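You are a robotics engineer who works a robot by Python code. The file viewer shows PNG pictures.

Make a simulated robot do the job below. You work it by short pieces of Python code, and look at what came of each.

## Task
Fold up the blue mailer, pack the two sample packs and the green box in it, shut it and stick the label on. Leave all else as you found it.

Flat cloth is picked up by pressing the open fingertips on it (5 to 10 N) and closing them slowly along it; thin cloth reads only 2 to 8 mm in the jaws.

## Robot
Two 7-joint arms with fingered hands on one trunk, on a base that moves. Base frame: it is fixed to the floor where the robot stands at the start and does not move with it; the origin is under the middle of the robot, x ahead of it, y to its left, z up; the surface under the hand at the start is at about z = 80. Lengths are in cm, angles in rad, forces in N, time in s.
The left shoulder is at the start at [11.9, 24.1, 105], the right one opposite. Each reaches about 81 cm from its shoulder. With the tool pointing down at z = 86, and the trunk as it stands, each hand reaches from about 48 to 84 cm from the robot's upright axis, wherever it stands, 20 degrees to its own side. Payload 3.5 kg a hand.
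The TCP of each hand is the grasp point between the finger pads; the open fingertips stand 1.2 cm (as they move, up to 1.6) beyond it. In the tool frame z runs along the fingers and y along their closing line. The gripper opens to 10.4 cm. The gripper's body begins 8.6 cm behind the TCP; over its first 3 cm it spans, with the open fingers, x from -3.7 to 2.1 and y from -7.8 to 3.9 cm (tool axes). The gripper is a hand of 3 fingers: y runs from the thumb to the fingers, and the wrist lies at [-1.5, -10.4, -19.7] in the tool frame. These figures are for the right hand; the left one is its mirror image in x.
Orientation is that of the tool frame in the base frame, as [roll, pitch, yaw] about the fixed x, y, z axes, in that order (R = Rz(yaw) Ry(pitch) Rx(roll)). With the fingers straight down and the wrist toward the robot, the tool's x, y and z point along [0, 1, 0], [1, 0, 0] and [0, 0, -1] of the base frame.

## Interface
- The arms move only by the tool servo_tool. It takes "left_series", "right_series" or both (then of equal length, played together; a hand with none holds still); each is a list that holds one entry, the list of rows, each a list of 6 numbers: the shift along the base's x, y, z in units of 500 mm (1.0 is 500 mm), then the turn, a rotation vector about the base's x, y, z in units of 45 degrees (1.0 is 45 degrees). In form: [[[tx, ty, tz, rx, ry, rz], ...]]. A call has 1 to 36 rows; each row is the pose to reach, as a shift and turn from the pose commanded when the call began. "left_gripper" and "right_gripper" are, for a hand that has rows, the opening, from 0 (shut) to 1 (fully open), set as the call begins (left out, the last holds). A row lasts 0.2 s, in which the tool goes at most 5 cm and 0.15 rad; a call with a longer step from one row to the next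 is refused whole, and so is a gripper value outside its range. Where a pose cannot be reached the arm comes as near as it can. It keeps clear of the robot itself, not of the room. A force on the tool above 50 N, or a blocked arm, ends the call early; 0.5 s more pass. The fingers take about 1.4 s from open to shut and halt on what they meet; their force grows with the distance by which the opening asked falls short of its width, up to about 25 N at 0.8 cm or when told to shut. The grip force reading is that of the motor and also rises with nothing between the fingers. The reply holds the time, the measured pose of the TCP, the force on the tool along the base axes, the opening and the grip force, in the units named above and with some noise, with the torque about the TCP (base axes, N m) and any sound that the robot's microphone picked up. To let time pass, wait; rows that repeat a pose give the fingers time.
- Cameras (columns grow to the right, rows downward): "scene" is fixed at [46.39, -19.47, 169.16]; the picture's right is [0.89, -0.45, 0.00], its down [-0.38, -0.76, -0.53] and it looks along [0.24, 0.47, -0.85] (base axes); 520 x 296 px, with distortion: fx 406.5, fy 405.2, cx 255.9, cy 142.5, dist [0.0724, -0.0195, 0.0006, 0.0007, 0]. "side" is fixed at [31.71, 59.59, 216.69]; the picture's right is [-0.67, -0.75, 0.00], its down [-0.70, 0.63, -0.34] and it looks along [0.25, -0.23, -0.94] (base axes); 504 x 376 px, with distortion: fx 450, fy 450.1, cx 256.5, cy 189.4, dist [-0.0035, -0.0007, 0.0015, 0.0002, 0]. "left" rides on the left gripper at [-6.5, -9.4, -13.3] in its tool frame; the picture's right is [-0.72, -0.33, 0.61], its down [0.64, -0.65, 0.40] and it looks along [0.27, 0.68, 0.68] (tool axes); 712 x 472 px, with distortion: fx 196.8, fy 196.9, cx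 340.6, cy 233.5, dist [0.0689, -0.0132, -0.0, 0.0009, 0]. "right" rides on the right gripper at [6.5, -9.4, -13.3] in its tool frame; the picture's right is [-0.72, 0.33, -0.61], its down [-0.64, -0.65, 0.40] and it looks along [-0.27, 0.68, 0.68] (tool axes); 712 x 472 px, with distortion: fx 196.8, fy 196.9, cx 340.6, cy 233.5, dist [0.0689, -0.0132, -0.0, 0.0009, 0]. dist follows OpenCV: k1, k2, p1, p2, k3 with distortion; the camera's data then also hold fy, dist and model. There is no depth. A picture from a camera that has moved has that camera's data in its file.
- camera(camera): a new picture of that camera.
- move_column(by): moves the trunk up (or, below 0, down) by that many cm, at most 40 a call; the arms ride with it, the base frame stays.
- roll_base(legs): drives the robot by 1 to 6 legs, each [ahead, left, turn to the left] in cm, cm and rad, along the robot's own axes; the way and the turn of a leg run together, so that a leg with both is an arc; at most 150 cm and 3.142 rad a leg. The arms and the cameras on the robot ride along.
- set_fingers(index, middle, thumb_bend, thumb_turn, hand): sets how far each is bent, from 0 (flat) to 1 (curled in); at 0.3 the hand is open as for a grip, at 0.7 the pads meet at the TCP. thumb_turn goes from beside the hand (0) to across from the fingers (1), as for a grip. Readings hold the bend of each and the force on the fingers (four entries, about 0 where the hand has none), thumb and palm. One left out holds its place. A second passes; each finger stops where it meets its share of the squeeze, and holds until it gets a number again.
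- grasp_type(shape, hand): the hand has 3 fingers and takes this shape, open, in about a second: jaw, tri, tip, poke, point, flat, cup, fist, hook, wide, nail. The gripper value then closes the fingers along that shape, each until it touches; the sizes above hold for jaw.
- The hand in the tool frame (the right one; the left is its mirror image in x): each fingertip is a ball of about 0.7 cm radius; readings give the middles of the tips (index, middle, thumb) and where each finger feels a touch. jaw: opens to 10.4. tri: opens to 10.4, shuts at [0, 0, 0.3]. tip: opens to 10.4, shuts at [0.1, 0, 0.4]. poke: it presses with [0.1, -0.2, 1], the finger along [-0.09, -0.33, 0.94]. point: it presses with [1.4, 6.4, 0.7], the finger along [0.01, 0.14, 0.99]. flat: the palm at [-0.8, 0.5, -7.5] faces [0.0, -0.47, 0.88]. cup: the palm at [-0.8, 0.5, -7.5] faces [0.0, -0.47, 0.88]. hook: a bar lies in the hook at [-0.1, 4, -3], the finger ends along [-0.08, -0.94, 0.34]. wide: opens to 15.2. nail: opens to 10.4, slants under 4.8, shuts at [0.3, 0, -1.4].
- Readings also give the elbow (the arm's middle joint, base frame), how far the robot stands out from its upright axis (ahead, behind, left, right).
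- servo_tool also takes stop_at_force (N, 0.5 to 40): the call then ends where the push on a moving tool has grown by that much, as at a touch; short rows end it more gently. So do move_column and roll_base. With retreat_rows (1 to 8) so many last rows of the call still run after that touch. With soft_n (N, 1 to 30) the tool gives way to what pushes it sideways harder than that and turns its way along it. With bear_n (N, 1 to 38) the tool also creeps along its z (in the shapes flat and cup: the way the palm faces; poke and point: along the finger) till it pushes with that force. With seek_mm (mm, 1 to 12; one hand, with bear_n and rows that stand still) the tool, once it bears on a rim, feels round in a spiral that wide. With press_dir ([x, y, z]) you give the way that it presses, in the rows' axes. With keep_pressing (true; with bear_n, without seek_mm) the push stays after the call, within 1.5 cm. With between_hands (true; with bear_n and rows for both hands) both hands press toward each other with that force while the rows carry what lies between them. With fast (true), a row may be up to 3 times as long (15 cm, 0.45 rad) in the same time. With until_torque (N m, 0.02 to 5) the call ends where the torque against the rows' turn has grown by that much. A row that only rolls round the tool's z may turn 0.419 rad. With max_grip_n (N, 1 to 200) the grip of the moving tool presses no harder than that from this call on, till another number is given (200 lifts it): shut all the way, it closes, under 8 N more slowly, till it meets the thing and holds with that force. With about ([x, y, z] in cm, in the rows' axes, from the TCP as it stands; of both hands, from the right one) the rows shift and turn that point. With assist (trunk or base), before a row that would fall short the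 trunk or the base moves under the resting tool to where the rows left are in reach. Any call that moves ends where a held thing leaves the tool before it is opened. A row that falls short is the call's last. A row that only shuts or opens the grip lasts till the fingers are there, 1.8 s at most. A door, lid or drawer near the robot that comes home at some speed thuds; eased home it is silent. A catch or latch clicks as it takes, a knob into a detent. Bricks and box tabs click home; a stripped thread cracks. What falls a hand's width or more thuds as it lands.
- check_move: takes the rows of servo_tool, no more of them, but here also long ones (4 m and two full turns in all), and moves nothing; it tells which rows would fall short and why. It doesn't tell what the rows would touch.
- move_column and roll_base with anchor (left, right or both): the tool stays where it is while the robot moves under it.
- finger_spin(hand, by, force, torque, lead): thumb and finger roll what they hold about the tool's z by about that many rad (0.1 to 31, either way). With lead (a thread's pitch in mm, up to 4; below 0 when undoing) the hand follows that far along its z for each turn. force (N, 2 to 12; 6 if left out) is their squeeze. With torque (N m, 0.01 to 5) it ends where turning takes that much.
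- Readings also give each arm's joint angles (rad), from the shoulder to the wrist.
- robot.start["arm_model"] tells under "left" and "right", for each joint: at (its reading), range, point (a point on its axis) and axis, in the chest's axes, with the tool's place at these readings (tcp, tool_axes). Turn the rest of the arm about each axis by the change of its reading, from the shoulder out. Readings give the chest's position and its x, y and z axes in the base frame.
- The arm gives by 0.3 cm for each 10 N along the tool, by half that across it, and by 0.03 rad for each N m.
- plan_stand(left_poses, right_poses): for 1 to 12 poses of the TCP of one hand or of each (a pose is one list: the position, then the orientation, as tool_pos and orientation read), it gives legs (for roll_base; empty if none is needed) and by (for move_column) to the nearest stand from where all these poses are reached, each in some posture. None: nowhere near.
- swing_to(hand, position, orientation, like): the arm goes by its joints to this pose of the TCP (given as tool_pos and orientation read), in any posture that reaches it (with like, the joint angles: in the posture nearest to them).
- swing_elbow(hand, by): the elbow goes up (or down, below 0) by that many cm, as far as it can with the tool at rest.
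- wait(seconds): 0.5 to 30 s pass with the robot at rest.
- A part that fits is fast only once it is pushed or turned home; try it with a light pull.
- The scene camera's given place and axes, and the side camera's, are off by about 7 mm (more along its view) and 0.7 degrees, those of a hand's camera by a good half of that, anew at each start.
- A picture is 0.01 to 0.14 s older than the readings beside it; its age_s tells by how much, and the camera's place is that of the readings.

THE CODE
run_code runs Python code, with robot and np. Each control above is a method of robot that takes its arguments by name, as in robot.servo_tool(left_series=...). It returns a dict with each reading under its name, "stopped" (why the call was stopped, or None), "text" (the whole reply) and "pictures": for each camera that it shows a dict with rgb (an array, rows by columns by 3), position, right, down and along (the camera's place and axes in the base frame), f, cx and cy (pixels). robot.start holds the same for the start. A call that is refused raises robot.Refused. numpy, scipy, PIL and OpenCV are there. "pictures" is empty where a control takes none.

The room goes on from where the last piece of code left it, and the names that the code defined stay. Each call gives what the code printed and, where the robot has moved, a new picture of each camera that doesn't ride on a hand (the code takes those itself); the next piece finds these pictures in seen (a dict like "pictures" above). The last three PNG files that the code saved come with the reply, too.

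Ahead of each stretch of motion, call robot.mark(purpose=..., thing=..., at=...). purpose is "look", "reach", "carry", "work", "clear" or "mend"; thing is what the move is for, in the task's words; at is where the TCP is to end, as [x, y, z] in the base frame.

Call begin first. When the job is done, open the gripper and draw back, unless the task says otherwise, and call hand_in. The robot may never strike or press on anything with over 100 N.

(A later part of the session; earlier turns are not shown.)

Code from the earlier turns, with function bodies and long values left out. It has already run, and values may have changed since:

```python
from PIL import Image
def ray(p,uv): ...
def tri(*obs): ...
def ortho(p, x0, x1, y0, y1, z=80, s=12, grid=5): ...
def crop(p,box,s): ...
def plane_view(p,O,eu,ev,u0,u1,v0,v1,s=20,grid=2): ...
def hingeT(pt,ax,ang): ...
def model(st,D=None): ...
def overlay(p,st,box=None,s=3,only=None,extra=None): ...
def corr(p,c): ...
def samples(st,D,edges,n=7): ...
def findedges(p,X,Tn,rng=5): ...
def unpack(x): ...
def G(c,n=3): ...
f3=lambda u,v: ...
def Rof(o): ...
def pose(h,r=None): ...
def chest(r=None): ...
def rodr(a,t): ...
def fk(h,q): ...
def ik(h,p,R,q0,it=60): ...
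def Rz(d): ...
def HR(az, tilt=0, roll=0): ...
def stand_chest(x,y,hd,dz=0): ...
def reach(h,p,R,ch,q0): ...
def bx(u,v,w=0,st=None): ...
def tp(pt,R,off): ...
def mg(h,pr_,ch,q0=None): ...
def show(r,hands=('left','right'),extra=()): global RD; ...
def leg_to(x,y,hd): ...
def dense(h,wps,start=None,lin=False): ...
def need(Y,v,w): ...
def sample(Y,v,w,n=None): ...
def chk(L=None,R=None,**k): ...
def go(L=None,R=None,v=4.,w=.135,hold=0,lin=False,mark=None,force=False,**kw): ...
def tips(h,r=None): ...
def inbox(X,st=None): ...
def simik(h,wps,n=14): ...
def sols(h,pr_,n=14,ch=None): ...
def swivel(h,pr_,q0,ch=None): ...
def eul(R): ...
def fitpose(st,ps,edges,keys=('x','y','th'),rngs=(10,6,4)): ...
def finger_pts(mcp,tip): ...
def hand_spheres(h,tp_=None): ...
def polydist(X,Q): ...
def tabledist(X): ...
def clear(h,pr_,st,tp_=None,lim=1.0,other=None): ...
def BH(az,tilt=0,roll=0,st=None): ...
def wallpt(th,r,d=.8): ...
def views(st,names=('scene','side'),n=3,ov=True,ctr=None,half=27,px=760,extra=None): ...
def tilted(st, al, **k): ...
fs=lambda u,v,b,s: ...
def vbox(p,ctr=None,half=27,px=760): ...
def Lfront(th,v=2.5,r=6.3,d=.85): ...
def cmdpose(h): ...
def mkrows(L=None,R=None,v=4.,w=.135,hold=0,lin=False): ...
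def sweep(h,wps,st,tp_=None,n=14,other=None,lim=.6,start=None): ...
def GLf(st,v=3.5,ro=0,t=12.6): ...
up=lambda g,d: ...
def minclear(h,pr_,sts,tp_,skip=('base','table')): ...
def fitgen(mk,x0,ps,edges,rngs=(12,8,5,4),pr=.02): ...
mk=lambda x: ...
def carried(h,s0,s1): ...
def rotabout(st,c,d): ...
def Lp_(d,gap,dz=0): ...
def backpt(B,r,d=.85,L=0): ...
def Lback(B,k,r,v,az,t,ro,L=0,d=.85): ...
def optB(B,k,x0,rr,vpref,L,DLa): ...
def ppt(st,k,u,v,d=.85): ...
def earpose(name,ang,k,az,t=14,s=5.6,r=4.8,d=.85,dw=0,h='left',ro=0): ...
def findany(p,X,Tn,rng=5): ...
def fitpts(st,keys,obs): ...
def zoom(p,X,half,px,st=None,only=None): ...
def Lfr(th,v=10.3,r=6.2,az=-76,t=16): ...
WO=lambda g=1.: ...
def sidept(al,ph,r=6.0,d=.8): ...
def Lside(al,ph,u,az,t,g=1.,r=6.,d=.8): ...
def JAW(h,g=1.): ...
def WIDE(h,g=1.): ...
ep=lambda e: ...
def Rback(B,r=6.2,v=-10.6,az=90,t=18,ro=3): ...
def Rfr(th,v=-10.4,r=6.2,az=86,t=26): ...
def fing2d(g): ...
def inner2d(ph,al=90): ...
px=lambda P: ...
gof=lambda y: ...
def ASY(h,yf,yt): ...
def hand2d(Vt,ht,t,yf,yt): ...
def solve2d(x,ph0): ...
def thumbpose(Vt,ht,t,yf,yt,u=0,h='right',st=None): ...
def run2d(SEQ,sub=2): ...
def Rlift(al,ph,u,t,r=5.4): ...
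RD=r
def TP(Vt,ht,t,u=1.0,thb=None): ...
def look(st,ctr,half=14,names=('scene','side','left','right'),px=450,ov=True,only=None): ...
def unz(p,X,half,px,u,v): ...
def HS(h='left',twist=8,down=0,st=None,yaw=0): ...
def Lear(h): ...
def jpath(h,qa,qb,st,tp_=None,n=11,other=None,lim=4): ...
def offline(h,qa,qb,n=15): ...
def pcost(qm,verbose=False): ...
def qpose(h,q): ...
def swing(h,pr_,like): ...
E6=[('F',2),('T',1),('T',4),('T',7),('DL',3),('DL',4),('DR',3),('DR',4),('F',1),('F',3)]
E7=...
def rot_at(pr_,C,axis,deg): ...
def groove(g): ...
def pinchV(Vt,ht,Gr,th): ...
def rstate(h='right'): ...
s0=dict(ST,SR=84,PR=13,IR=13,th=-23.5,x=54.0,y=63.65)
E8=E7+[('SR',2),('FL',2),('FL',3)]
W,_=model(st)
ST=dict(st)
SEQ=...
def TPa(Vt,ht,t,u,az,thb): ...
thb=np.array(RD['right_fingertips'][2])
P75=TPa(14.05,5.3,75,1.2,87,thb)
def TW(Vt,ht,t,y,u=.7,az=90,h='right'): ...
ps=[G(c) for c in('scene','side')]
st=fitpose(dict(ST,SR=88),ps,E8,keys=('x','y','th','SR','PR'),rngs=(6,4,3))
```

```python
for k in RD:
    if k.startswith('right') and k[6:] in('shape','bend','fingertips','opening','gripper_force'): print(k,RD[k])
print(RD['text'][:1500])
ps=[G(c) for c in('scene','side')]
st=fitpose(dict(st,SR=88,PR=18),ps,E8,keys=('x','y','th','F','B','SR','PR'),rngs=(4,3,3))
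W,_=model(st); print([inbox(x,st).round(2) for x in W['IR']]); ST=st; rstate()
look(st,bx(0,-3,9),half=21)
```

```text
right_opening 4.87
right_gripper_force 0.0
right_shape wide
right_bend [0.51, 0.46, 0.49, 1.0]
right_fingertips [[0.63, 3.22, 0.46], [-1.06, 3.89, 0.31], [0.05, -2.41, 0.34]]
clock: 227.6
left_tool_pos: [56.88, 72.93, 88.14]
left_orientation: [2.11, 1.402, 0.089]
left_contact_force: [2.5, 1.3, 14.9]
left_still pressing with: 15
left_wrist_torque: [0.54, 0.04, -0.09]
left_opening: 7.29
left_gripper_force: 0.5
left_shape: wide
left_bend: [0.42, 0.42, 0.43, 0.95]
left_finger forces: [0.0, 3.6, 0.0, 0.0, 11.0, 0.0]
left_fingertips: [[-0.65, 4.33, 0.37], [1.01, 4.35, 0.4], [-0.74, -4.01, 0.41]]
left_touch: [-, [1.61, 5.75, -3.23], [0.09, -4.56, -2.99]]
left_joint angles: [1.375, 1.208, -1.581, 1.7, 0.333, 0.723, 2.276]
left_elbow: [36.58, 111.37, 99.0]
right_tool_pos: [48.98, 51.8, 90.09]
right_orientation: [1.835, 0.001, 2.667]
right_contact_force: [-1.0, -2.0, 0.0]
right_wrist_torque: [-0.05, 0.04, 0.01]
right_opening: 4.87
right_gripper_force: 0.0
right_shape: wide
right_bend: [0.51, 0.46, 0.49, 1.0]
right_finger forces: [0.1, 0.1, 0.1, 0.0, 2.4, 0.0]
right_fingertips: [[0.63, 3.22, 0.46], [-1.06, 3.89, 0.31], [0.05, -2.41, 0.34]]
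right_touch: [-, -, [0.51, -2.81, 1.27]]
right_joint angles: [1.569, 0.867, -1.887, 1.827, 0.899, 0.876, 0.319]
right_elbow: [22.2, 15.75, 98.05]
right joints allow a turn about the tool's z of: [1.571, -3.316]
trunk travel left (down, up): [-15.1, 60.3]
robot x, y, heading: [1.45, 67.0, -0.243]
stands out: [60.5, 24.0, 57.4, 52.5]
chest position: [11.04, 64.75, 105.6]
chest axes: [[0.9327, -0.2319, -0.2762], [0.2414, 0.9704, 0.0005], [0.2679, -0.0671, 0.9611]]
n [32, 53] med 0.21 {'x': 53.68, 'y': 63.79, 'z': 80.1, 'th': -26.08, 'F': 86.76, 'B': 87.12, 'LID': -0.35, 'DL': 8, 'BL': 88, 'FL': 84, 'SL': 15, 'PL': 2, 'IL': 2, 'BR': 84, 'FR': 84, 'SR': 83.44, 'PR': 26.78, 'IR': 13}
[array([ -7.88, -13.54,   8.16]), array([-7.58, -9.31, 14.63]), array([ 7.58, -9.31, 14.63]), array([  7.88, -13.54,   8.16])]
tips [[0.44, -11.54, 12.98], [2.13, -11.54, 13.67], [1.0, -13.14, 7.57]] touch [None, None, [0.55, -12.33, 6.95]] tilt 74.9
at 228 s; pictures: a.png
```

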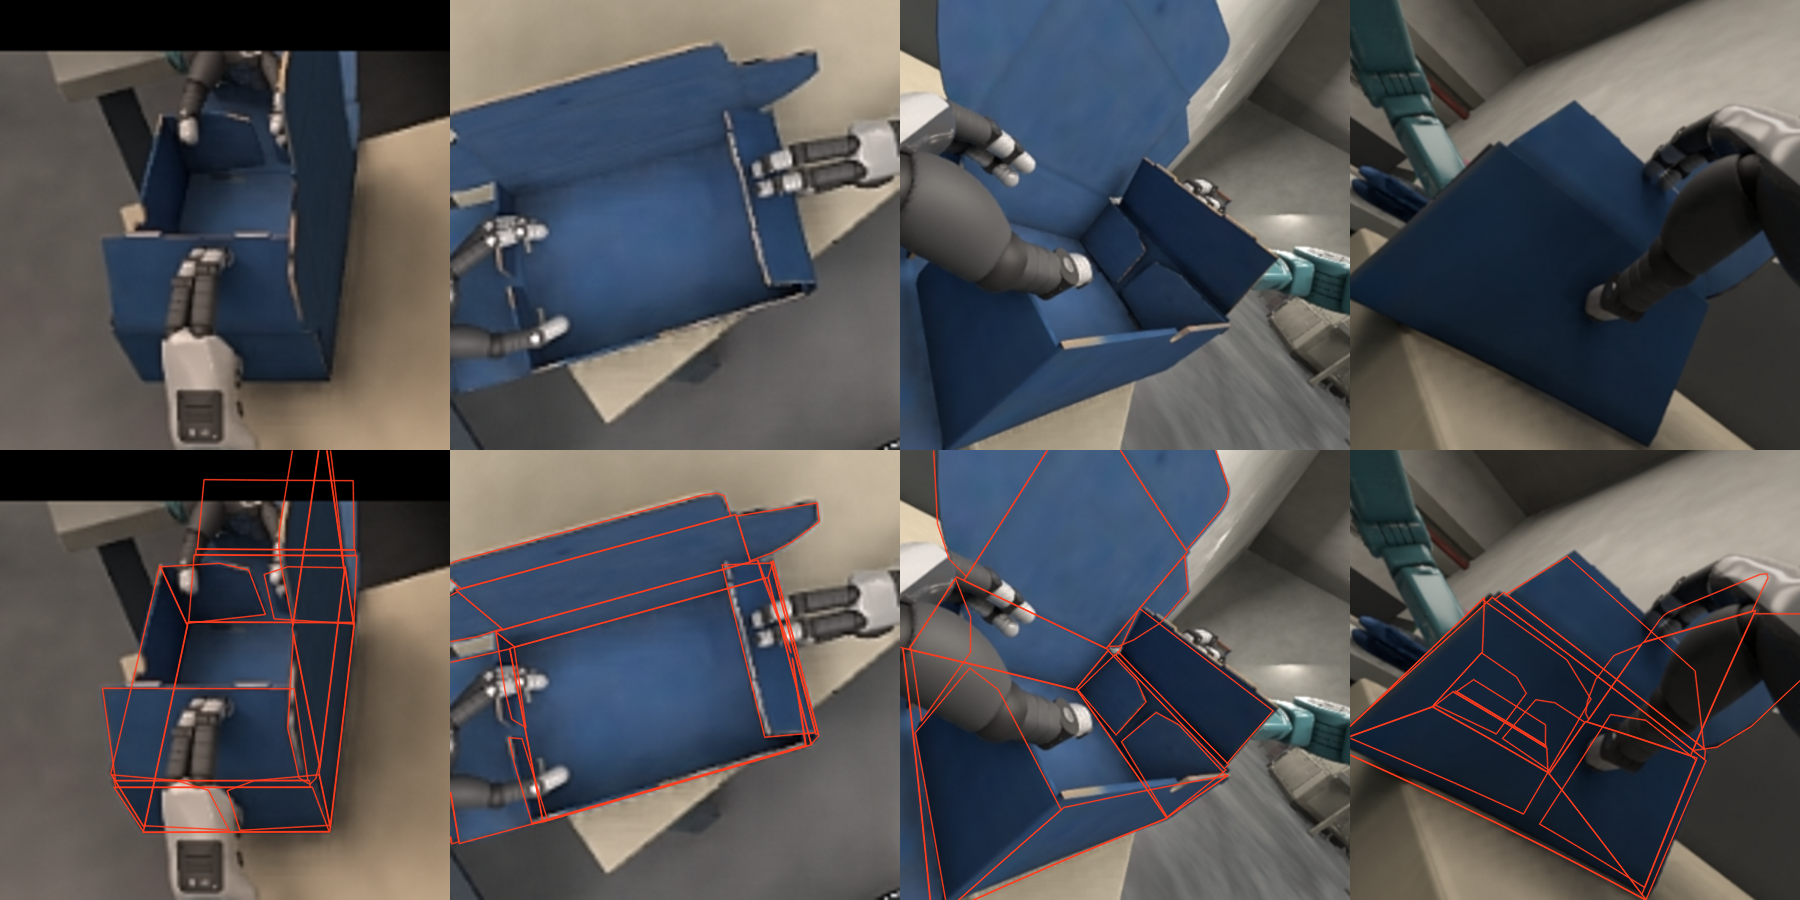

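```python
o=robot.check_move(right_series=[[[0]*6]]); T_=np.array([v for k,v in o.items() if 'fingertips' in k][0]); p,R=pose('right'); print((T_-p)@R)
c=robot.camera(camera='right'); print([k for k in c]); 
ps=[G(c) for c in('scene','side','left','right')]
def tilted(st,a):
    s=dict(st,rx=-a); s['z']=80.1+12.9*np.sin(np.radians(a)); return s
for a in (0,2,4):
    s=fitpose(tilted(ST,a),ps[:2],E8,keys=('x','y','th','F','B','SR','PR'),rngs=(4,3,3))
    print(a,np.round([(np.linalg.inv(model(s)[1]['SR'])@np.r_[p+R@np.array(RD['right_touch'][2]),1])[:3]],2))
Image.fromarray(ps[3]['rgb']).resize((1424,944),Image.LANCZOS).save('a.png')
Image.fromarray(np.hstack([zoom(ps[0],bx(0,-12,4),12,700,None),zoom(ps[0],bx(0,-12,4),12,700,ST)])).save('b.png')
```

```text
[[ 0.44  4.76  0.34]
 [-1.26  4.66  0.34]
 [-0.16 -5.66  0.11]]
['stopped', 'text', 'taken', 'pictures']
n [32, 53] med 0.2 {'x': 53.67, 'y': 63.8, 'z': np.float64(80.1), 'th': -26.08, 'F': 86.79, 'B': 87.11, 'LID': -0.35, 'DL': 8, 'BL': 88, 'FL': 84, 'SL': 15, 'PL': 2, 'IL': 2, 'BR': 84, 'FR': 84, 'SR': 83.5, 'PR': 26.71, 'IR': 13, 'rx': 0}
0 [[  0.57 -19.74   1.34]]
n [35, 56] med 0.3 {'x': 53.6, 'y': 62.94, 'z': np.float64(80.55020350746226), 'th': -26.42, 'F': 85.16, 'B': 87.89, 'LID': -0.35, 'DL': 8, 'BL': 88, 'FL': 84, 'SL': 15, 'PL': 2, 'IL': 2, 'BR': 84, 'FR': 84, 'SR': 87.49, 'PR': 18.69, 'IR': 13, 'rx': -2}
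2 [[  0.32 -18.93   1.41]]
n [33, 47] med 0.36 {'x': 53.46, 'y': 62.79, 'z': np.float64(80.99985851129921), 'th': -26.92, 'F': 86.36, 'B': 88.12, 'LID': -0.35, 'DL': 8, 'BL': 88, 'FL': 84, 'SL': 15, 'PL': 2, 'IL': 2, 'BR': 84, 'FR': 84, 'SR': 89.18, 'PR': 21.87, 'IR': 13, 'rx': -4}
4 [[  0.48 -18.12   1.25]]
at 228 s; pictures: scene, side, a.png, b.png
```

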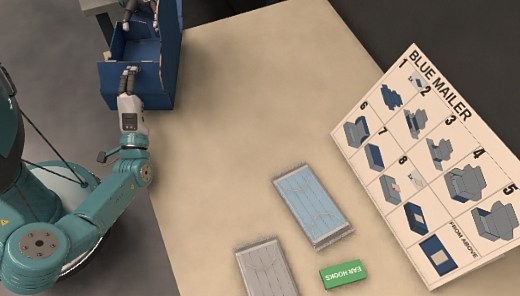

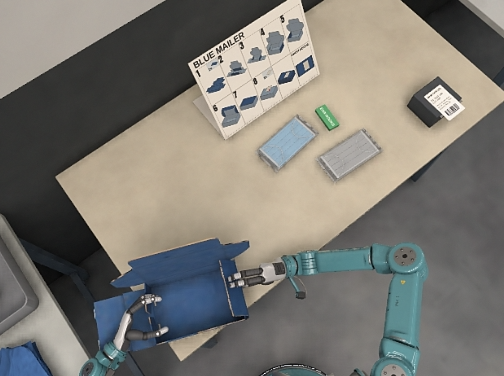

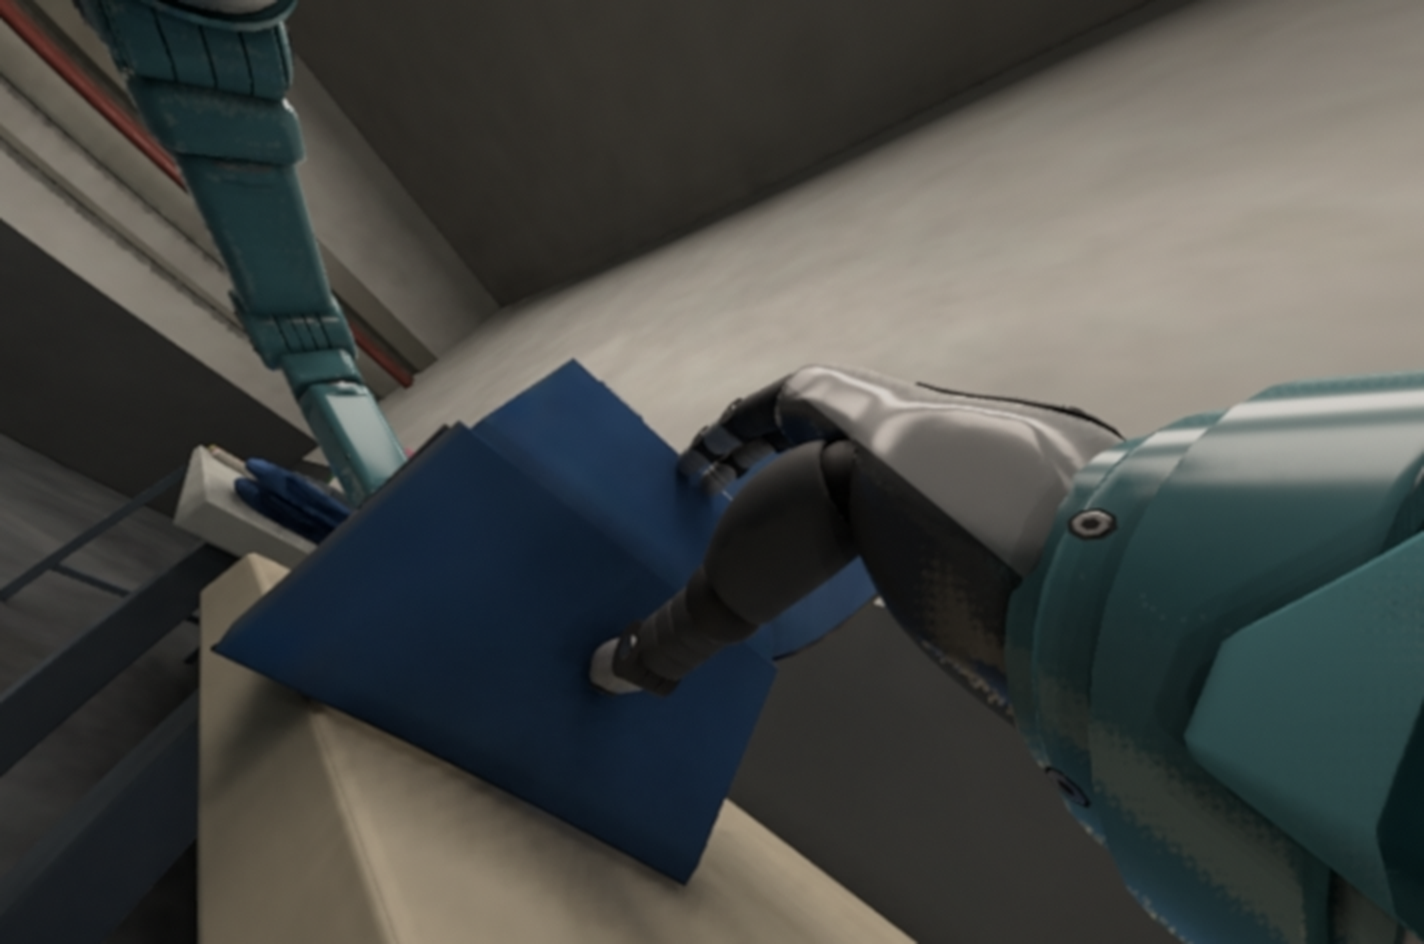

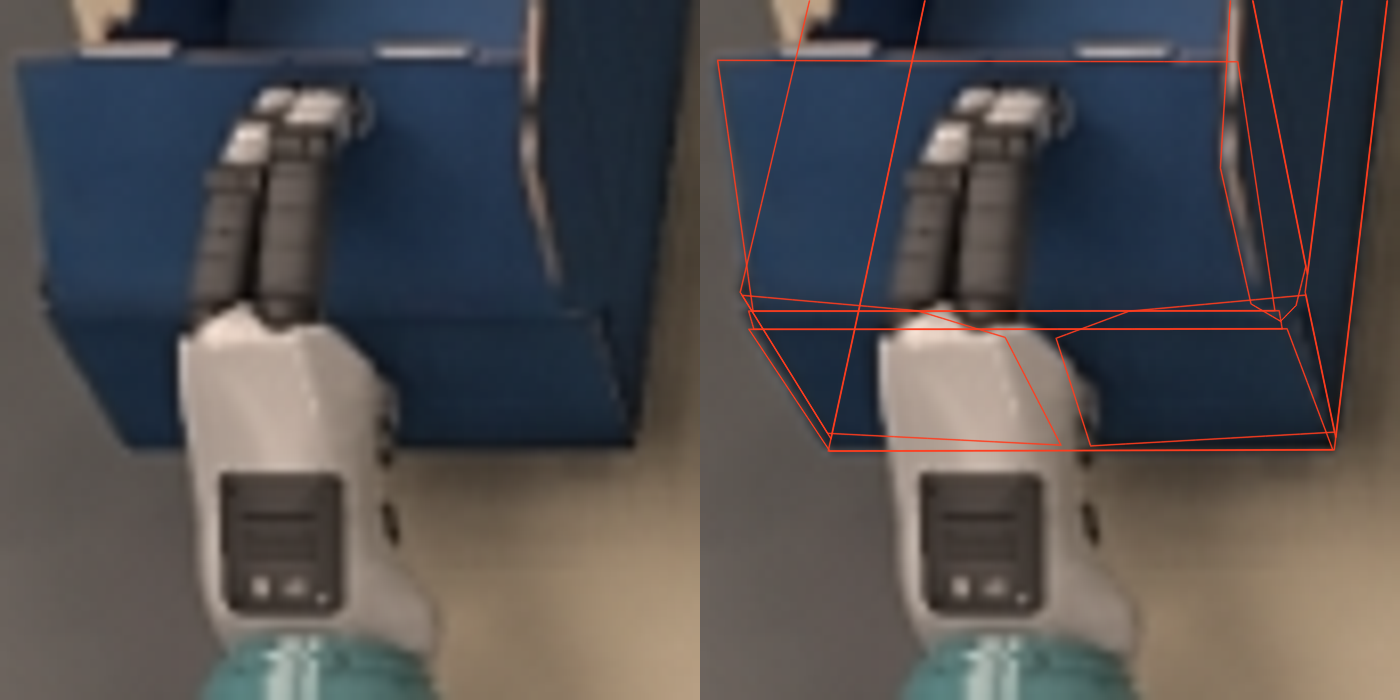

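```python
PC=[TW(14.1,5.1,62,4.7,az=89),TW(14.05,4.6,47,4.7),TW(14.1,4.1,31,4.7)]
go(R=PC,w=.1); rstate()
ps=[G(c) for c in('scene','side')]
st=fitpose(dict(ST,SR=90,PR=45,IR=45),ps,E8,keys=('x','y','th','F','B','SR','PR'),rngs=(6,4,3))
look(st,bx(0,-9,7),half=14)
```

```text
t=230.6 stopped=None
 right p=[49.92, 54.71, 87.3] F=[-0.7, -0.3, 0.9] T=[0.05, -0.02, 0.0] open=7.59 ff=[0.7, 0.6, 0.0, 0.0, 0.9, 0.0] q=[ 2.21  0.67 -2.25  1.99  0.83  0.2   0.77]
  left_still pressing with: 15
  left_touch: [None, [1.64, 5.69, -3.24], [0.07, -4.53, -3.05]]
  right_touch: [[0.59, 4.33, 0.86], [-0.99, 4.74, 1.08], [0.01, -4.22, 0.6]]
  right joints allow a turn about the tool's z of: [2.793, -4.189]
tips [[0.05, -5.68, 9.23], [1.63, -5.51, 9.32], [0.58, -13.79, 4.45]] touch [[0.05, -5.66, 8.7], [1.63, -5.2, 8.73], [0.58, -13.11, 4.5]] tilt 31.1
n [31, 58] med 0.18 {'x': 53.45, 'y': 63.71, 'z': 80.1, 'th': -26.79, 'F': 87.85, 'B': 87.47, 'LID': -0.35, 'DL': 8, 'BL': 88, 'FL': 84, 'SL': 15, 'PL': 2, 'IL': 2, 'BR': 84, 'FR': 84, 'SR': 90.44, 'PR': 30.27, 'IR': 45}
at 231 s; pictures: scene, side, a.png
```

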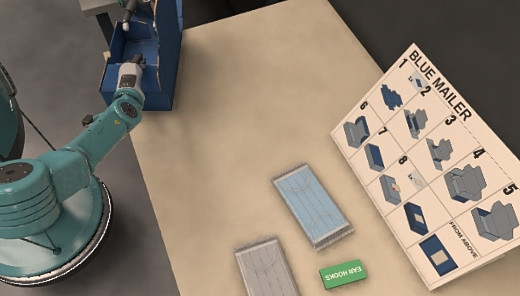

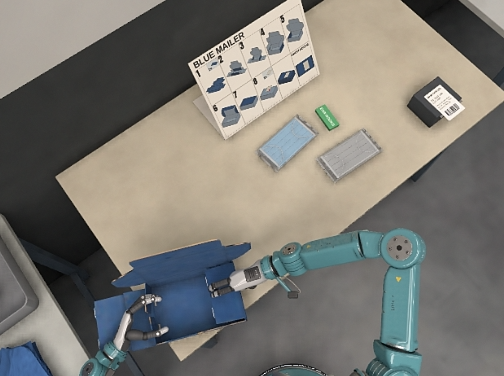

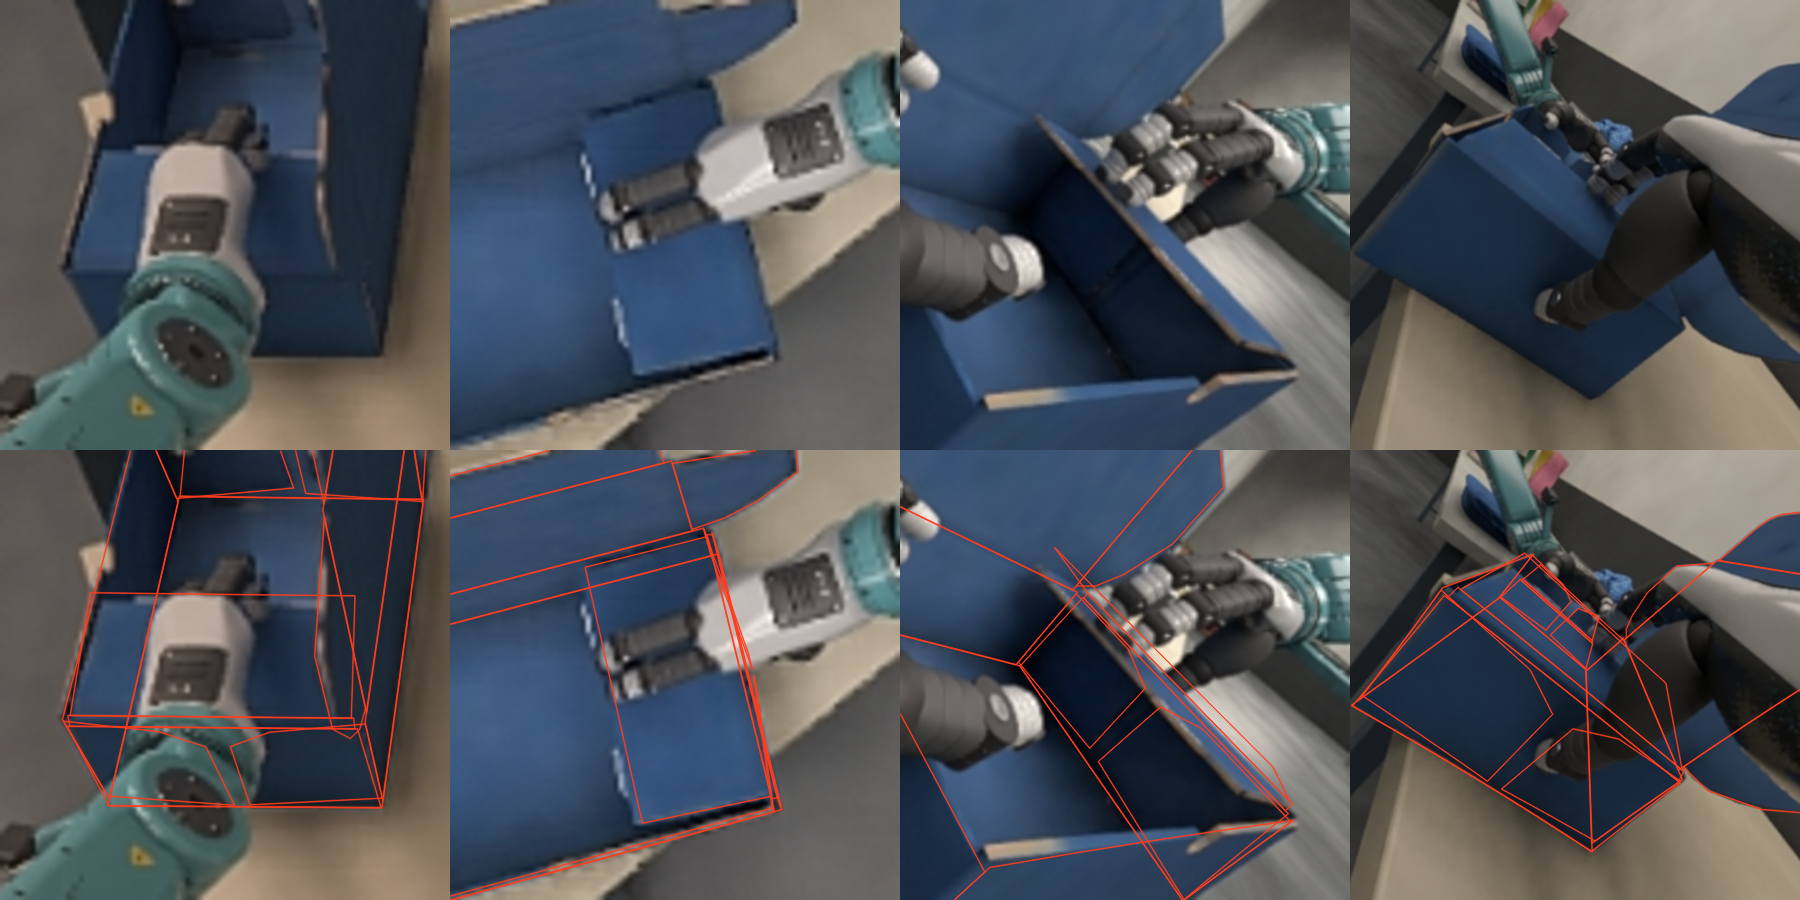

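```python
ST=dict(st,PR=44,IR=44)
go(R=[TW(14.25,4.0,18,3.8)],w=.09,right_gripper=gof(3.8)); rstate()
go(R=[TW(14.2,3.6,7,2.9)],w=.08,right_gripper=gof(2.9)); rstate()
ps=[G(c) for c in('scene','side')]
st=fitpose(dict(ST,SR=90,PR=68,IR=68),ps,E6+[('SR',0),('SR',2),('base',3)],keys=('x','y','th','F','B'),rngs=(4,3))
look(st,bx(0,-10,5),half=12)
```

```text
t=232.1 stopped=None
 right p=[49.36, 54.0, 85.58] F=[2.4, 1.2, 1.6] T=[0.03, -0.04, -0.01] open=6.12 ff=[2.6, 0.3, 0.0, 0.0, 1.7, 0.0] q=[ 2.43  0.47 -2.46  1.98  0.84  0.18  0.94]
  left_still pressing with: 15
  left_touch: [None, [1.61, 5.69, -3.16], [0.06, -4.48, -3.06]]
  right_touch: [[0.56, 3.26, 0.72], [-1.12, 3.43, 0.94], [-0.04, -3.02, 0.56]]
  right joints allow a turn about the tool's z of: [2.793, -6.283]
tips [[0.16, -6.94, 6.24], [1.85, -6.71, 6.34], [0.73, -13.82, 4.11]] touch [[0.18, -7.19, 5.81], [1.86, -6.96, 5.66], [0.75, -13.21, 4.01]] tilt 18.1
t=234.6 stopped=None
 right p=[49.04, 53.24, 84.22] F=[0.9, 1.2, 1.2] T=[0.06, -0.01, -0.04] open=3.88 ff=[1.8, 0.4, 0.0, 0.1, 0.0, 0.0] q=[ 2.54  0.28 -2.56  1.94  0.53  0.21  1.4 ]
  left_still pressing with: 15
  left_touch: [None, [1.58, 5.82, -3.24], [0.12, -4.51, -3.07]]
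  right_touch: [[0.62, 2.19, 0.64], [-1.1, 2.24, 0.7], None]
  right joints allow a turn about the tool's z of: [3.491, -6.283]
tips [[0.05, -8.63, 4.12], [1.85, -8.51, 4.1], [0.81, -13.99, 3.5]] touch [[0.16, -9.08, 3.75], [1.88, -9.02, 3.69], None] tilt 6.9
n [12, 46] med 0.23 {'x': 54.14, 'y': 63.36, 'z': 80.1, 'th': -27.05, 'F': 82.86, 'B': 89.47, 'LID': -0.35, 'DL': 8, 'BL': 88, 'FL': 84, 'SL': 15, 'PL': 2, 'IL': 2, 'BR': 84, 'FR': 84, 'SR': 90, 'PR': 68, 'IR': 68}
at 235 s; pictures: scene, side, a.png
```

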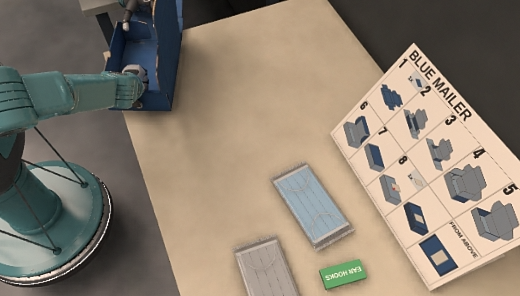

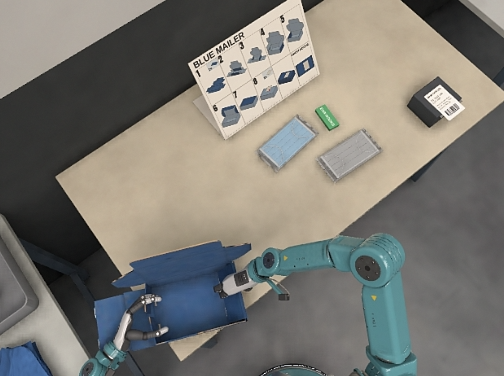

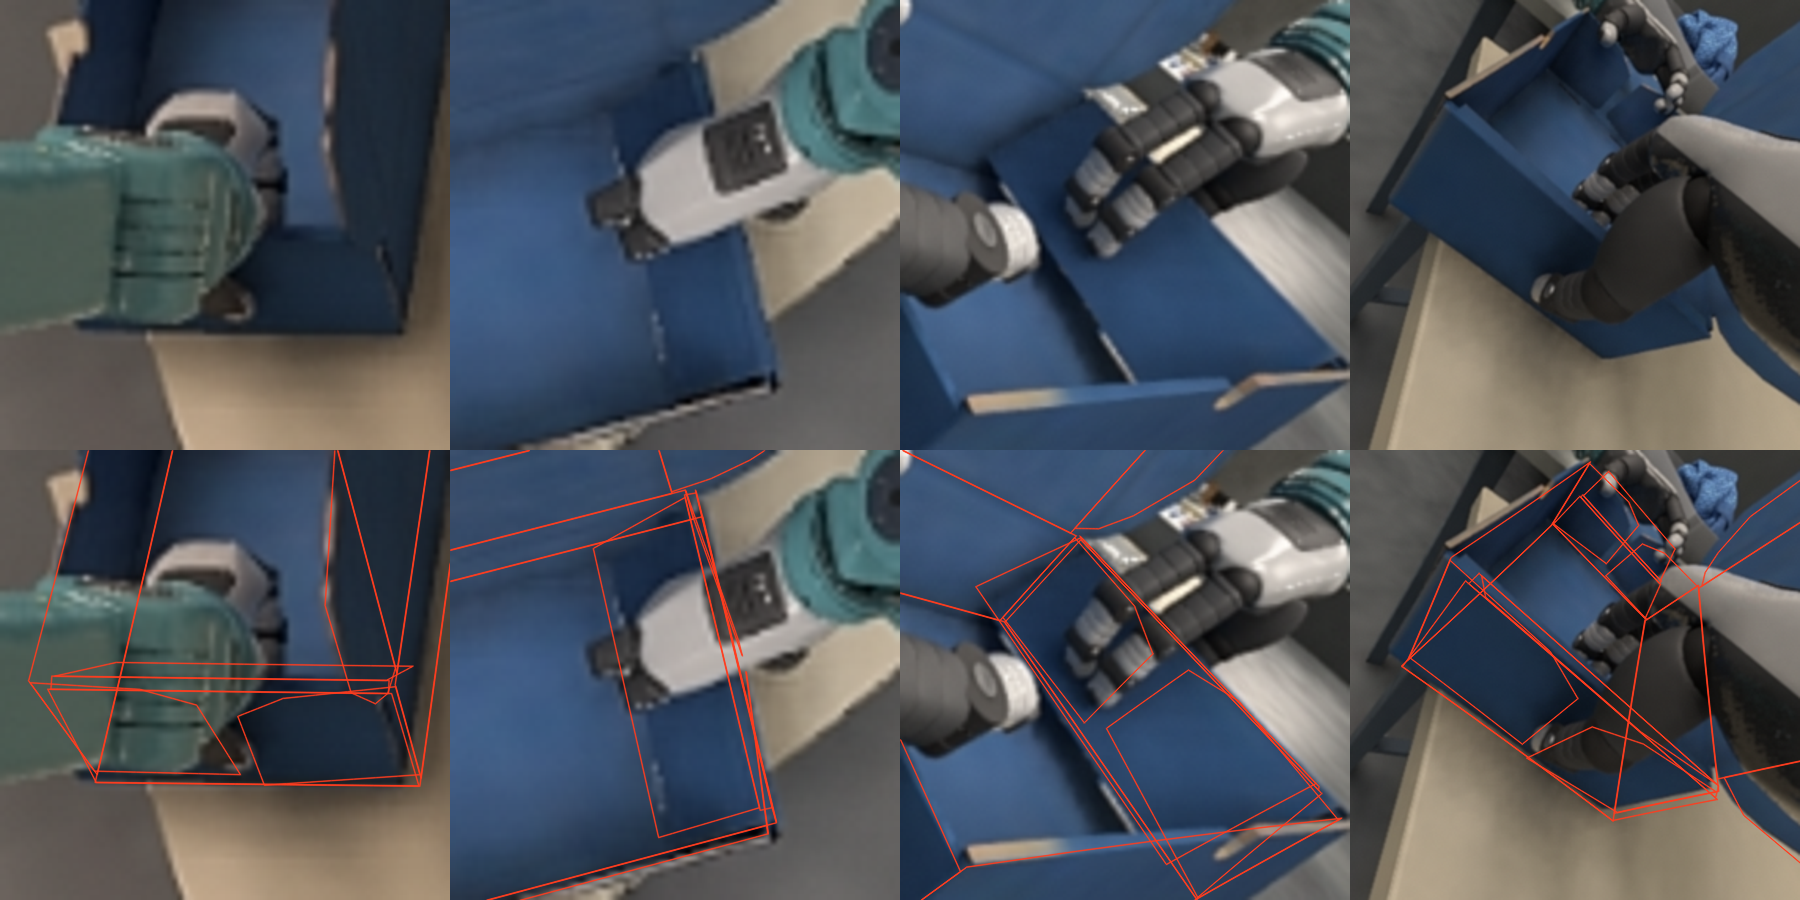

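```python
go(R=[TW(14.05,3.1,6,2.2)],v=.5,right_gripper=gof(2.2)); rstate()
go(R=[TW(13.9,2.7,5,1.55)],v=.4,hold=1,right_gripper=gof(1.55)); rstate()
print(RD['right_fingertips'])
look(dict(ST,SR=90,PR=80,IR=88),bx(0,-11,4),half=11)
```

```text
t=235.5 stopped=None
 right p=[48.68, 52.8, 83.55] F=[0.8, 1.3, 0.9] T=[0.01, -0.01, 0.02] open=3.53 ff=[2.2, 0.3, 0.0, 0.0, 0.3, 0.0] q=[ 2.52  0.29 -2.56  1.94  0.48  0.19  1.44]
  left_still pressing with: 15
  left_touch: [None, [1.68, 5.71, -3.23], [0.03, -4.47, -3.05]]
  right_touch: [[0.54, 1.95, 0.51], None, [0.09, -1.18, 0.21]]
  right joints allow a turn about the tool's z of: [3.491, -6.283]
tips [[0.05, -9.5, 3.34], [1.85, -9.42, 3.45], [0.57, -13.76, 3.07]] touch [[0.12, -9.9, 3.14], None, [0.57, -13.04, 3.12]] tilt 5.8
t=236.7 stopped=None
 right p=[48.51, 52.59, 83.39] F=[0.6, 3.1, 6.4] T=[0.03, -0.05, -0.03] open=2.47 ff=[9.2, 4.2, 0.0, 0.0, 9.9, 0.1] q=[ 2.52  0.3  -2.56  1.94  0.39  0.2   1.52]
  left_still pressing with: 15
  left_touch: [None, [1.65, 5.84, -3.16], [0.1, -4.53, -3.1]]
  right_touch: [[0.64, 1.56, 0.49], [-1.12, 1.55, 0.53], [0.13, -0.88, 0.23]]
  right joints allow a turn about the tool's z of: [3.491, -6.283]
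tips [[0.07, -10.12, 3.1], [1.74, -10.11, 3.15], [0.51, -13.54, 2.84]] touch [[-0.04, -10.56, 2.94], [1.72, -10.56, 2.9], [0.47, -13.01, 2.98]] tilt 5.1
[[0.53, 2.01, 0.37], [-1.14, 2.02, 0.32], [0.09, -1.42, 0.32]]
at 237 s; pictures: scene, side, a.png
```

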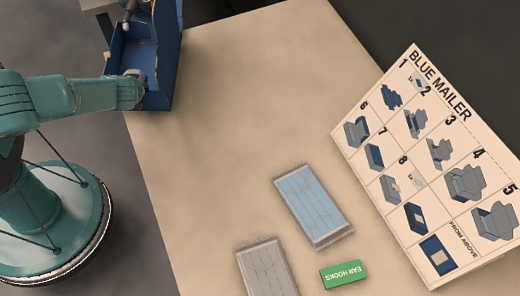

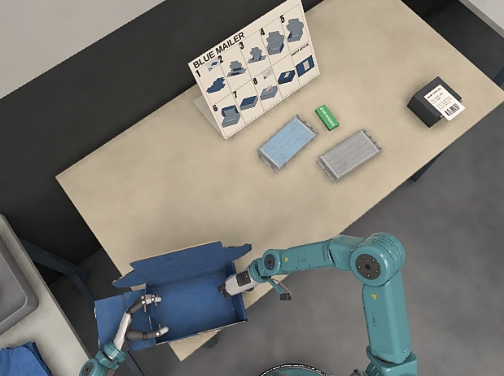

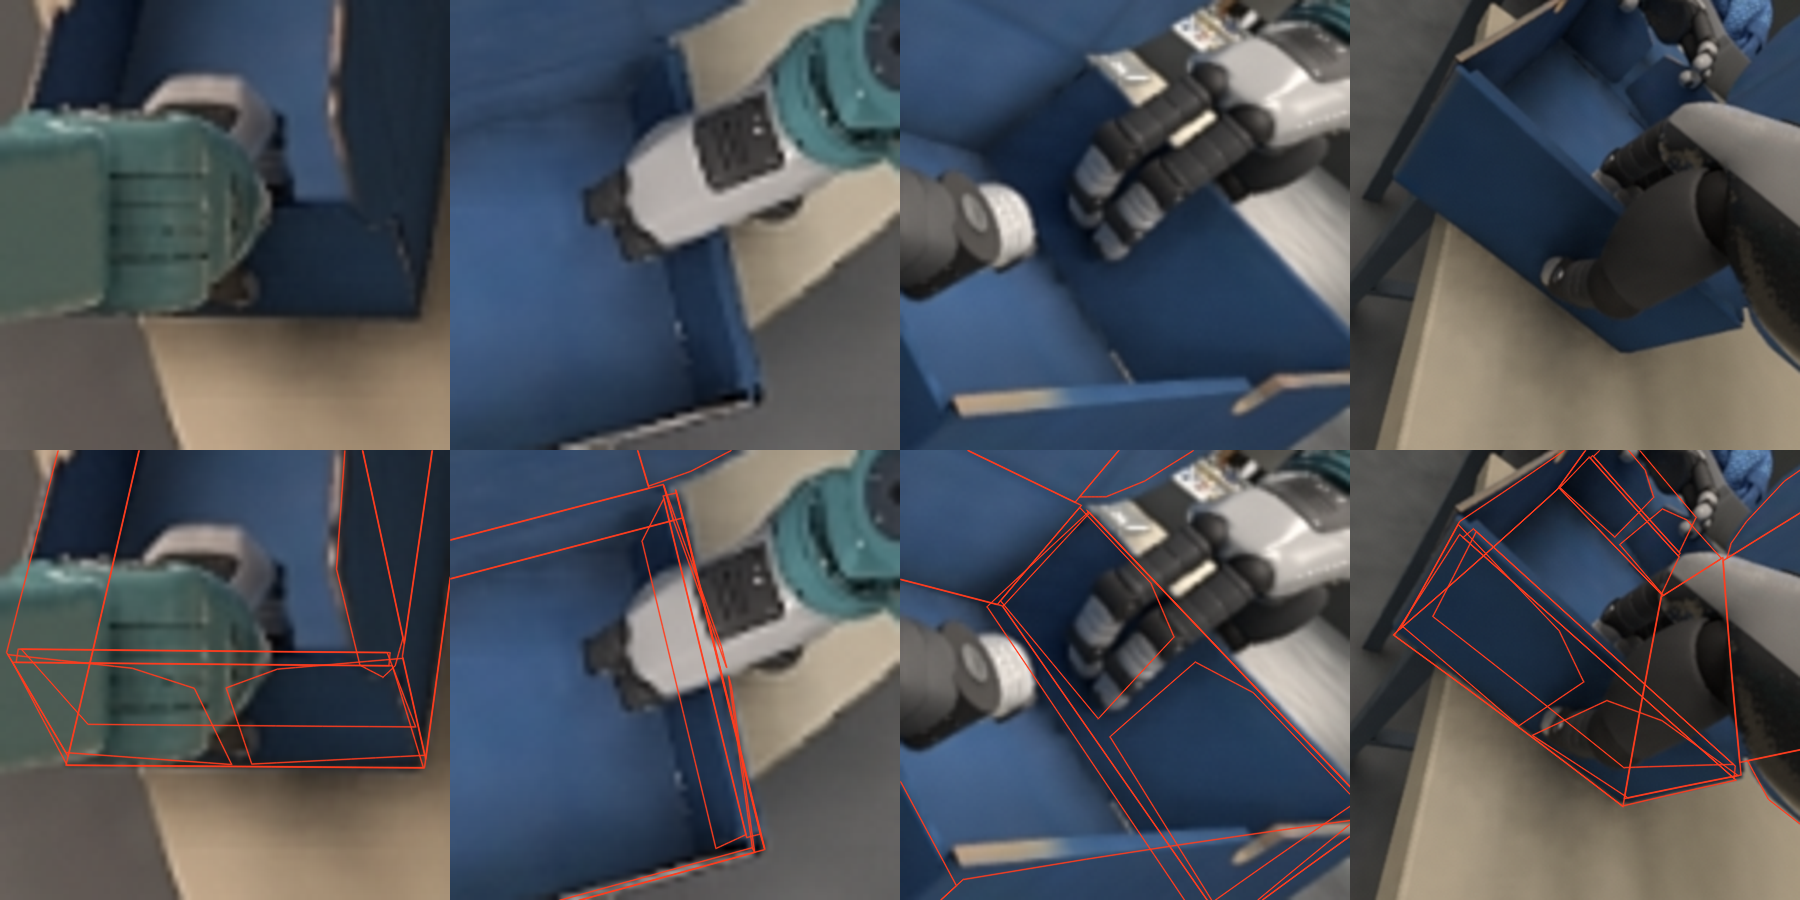

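```python
print(inbox(pose('right')[0],ST),inbox(cmdpose('right')[0],ST))
go(R=[(bx(.6,-12.3,3.6),BH(90,8))],v=.25,hold=2,right_gripper=gof(.95)); rstate()
print(RD['right_fingertips'])
look(dict(ST,SR=90,PR=80,IR=98),bx(0,-11,4),half=11)
```

```text
[  0.6  -12.15   3.29] [  0.65 -12.33   3.16]
t=238.0 stopped=None
 right p=[48.42, 52.44, 83.59] F=[-1.6, -1.7, 0.2] T=[-0.06, 0.02, -0.03] open=2.16 ff=[10.8, 3.5, 0.1, 0.0, 16.8, 0.0] q=[ 2.49  0.36 -2.54  1.96  0.37  0.18  1.49]
  left_mean force: [1.83, -0.25, 15.17]
  left_still pressing with: 15
  left_touch: [None, [1.62, 5.81, -3.22], [0.1, -4.46, -3.08]]
  right_mean force: [-0.06, 1.45, -0.03]
  right_touch: [[0.49, 1.09, 0.27], [-1.09, 1.04, 0.23], [0.01, -0.59, 0.1]]
  right joints allow a turn about the tool's z of: [3.491, -6.283]
tips [[0.02, -10.83, 3.42], [1.69, -10.7, 3.52], [0.49, -13.44, 3.25]] touch [[0.1, -11.21, 3.37], [1.68, -11.27, 3.4], [0.58, -12.9, 3.31]] tilt 7.7
[[0.57, 1.48, 0.27], [-1.1, 1.62, 0.18], [0.1, -1.13, 0.09]]
at 238 s; pictures: scene, side, a.png
```

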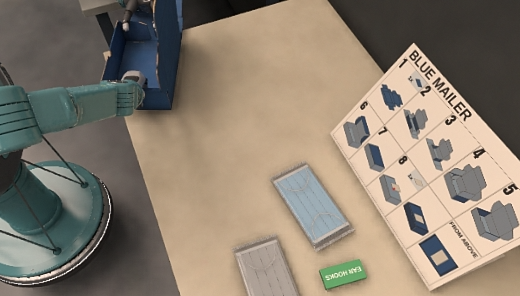

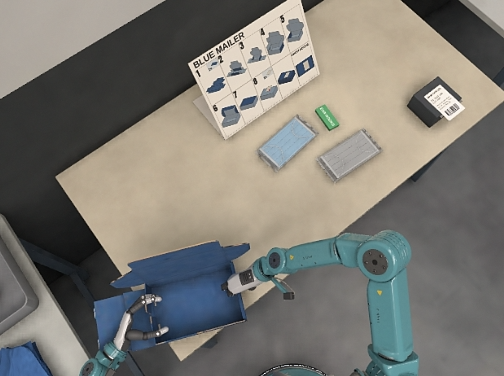

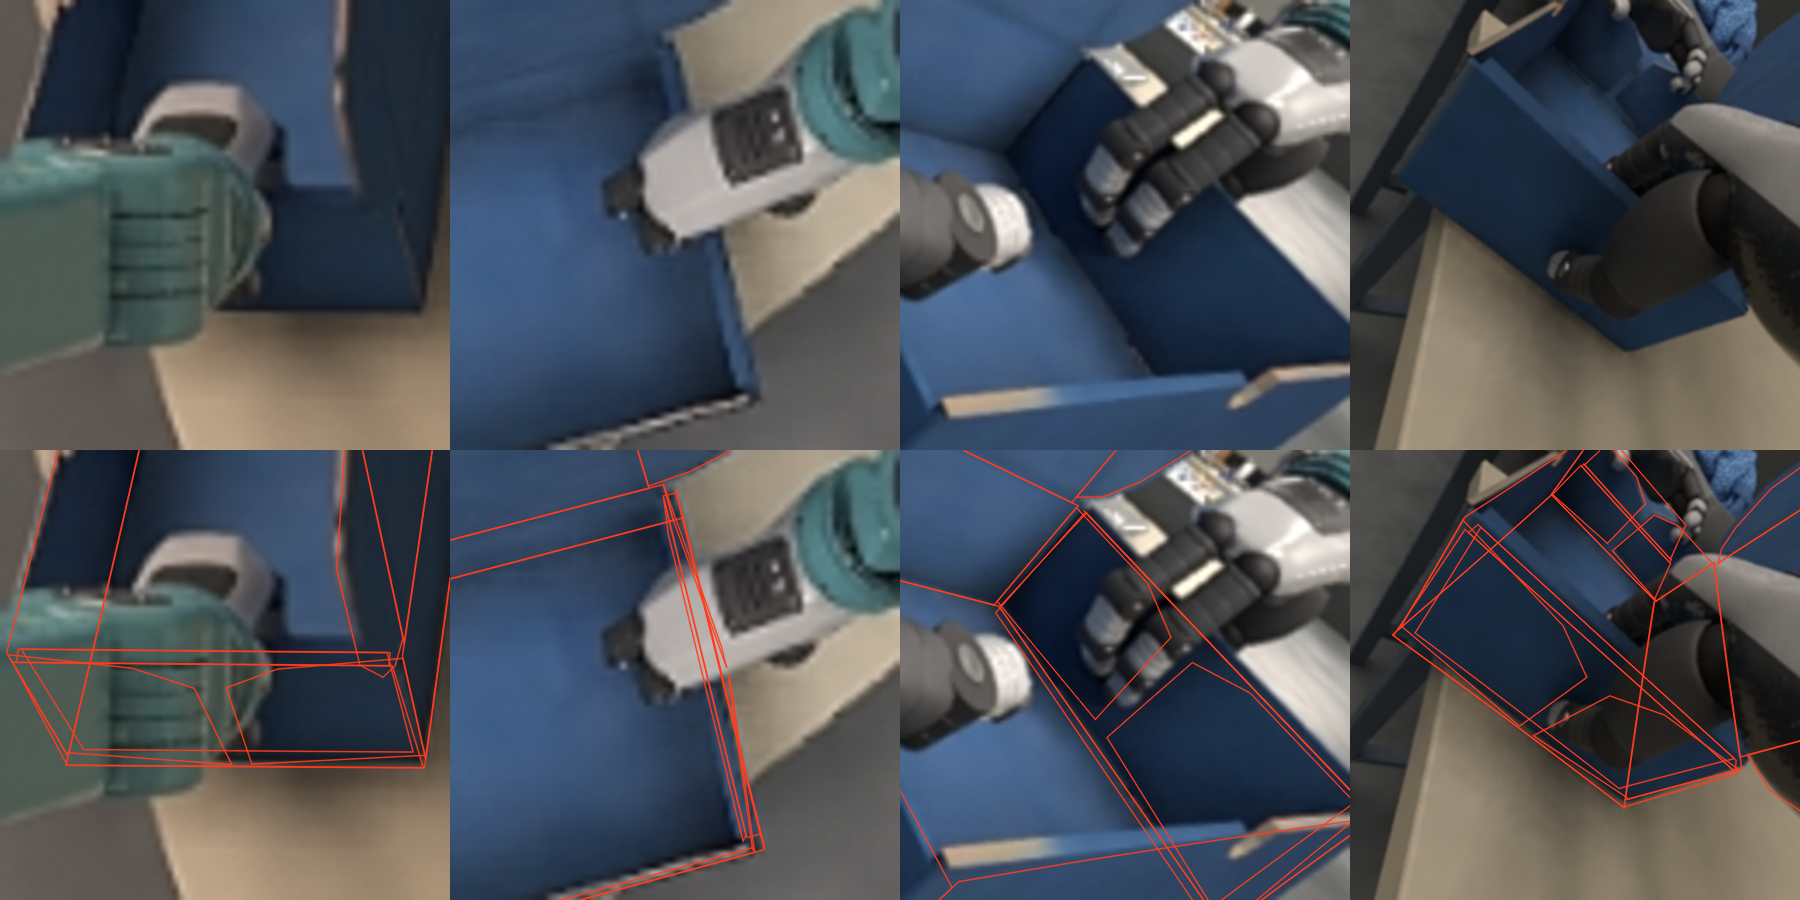

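```python
go(R=[(bx(.6,-12.5,3.6),BH(90,8))],v=.12,hold=4,right_gripper=0.); rstate()
print(RD['right_fingertips'], [l for l in RD['text'].split('\n') if 'sound' in l or 'click' in l or 'hear' in l])
look(dict(ST,SR=90,PR=80,IR=98),bx(0,-11,4),half=11)
```

```text
t=239.7 stopped=None
 right p=[48.34, 52.2, 83.62] F=[-1.8, -4.3, 0.0] T=[-0.05, 0.01, -0.02] open=1.37 ff=[11.2, 4.5, 0.0, 0.1, 19.5, 0.1] q=[ 2.49  0.37 -2.53  1.96  0.37  0.17  1.48]
  left_mean force: [1.92, 0.24, 15.26]
  left_still pressing with: 15
  left_touch: [None, [1.66, 5.69, -3.21], [0.16, -4.51, -3.11]]
  right_mean force: [-1.24, -4.34, -0.18]
  right_touch: [[0.56, 0.54, 0.19], [-1.03, 0.64, 0.19], [0.0, -0.28, 0.08]]
  right joints allow a turn about the tool's z of: [3.491, -6.283]
tips [[-0.02, -11.53, 3.51], [1.66, -11.54, 3.51], [0.58, -13.36, 3.42]] touch [[0.07, -12.01, 3.41], [1.66, -11.92, 3.42], [0.63, -12.84, 3.4]] tilt 8.1
[[0.65, 1.03, 0.16], [-1.03, 1.03, 0.16], [0.04, -0.79, -0.01]] []
at 240 s; pictures: scene, side, a.png
```

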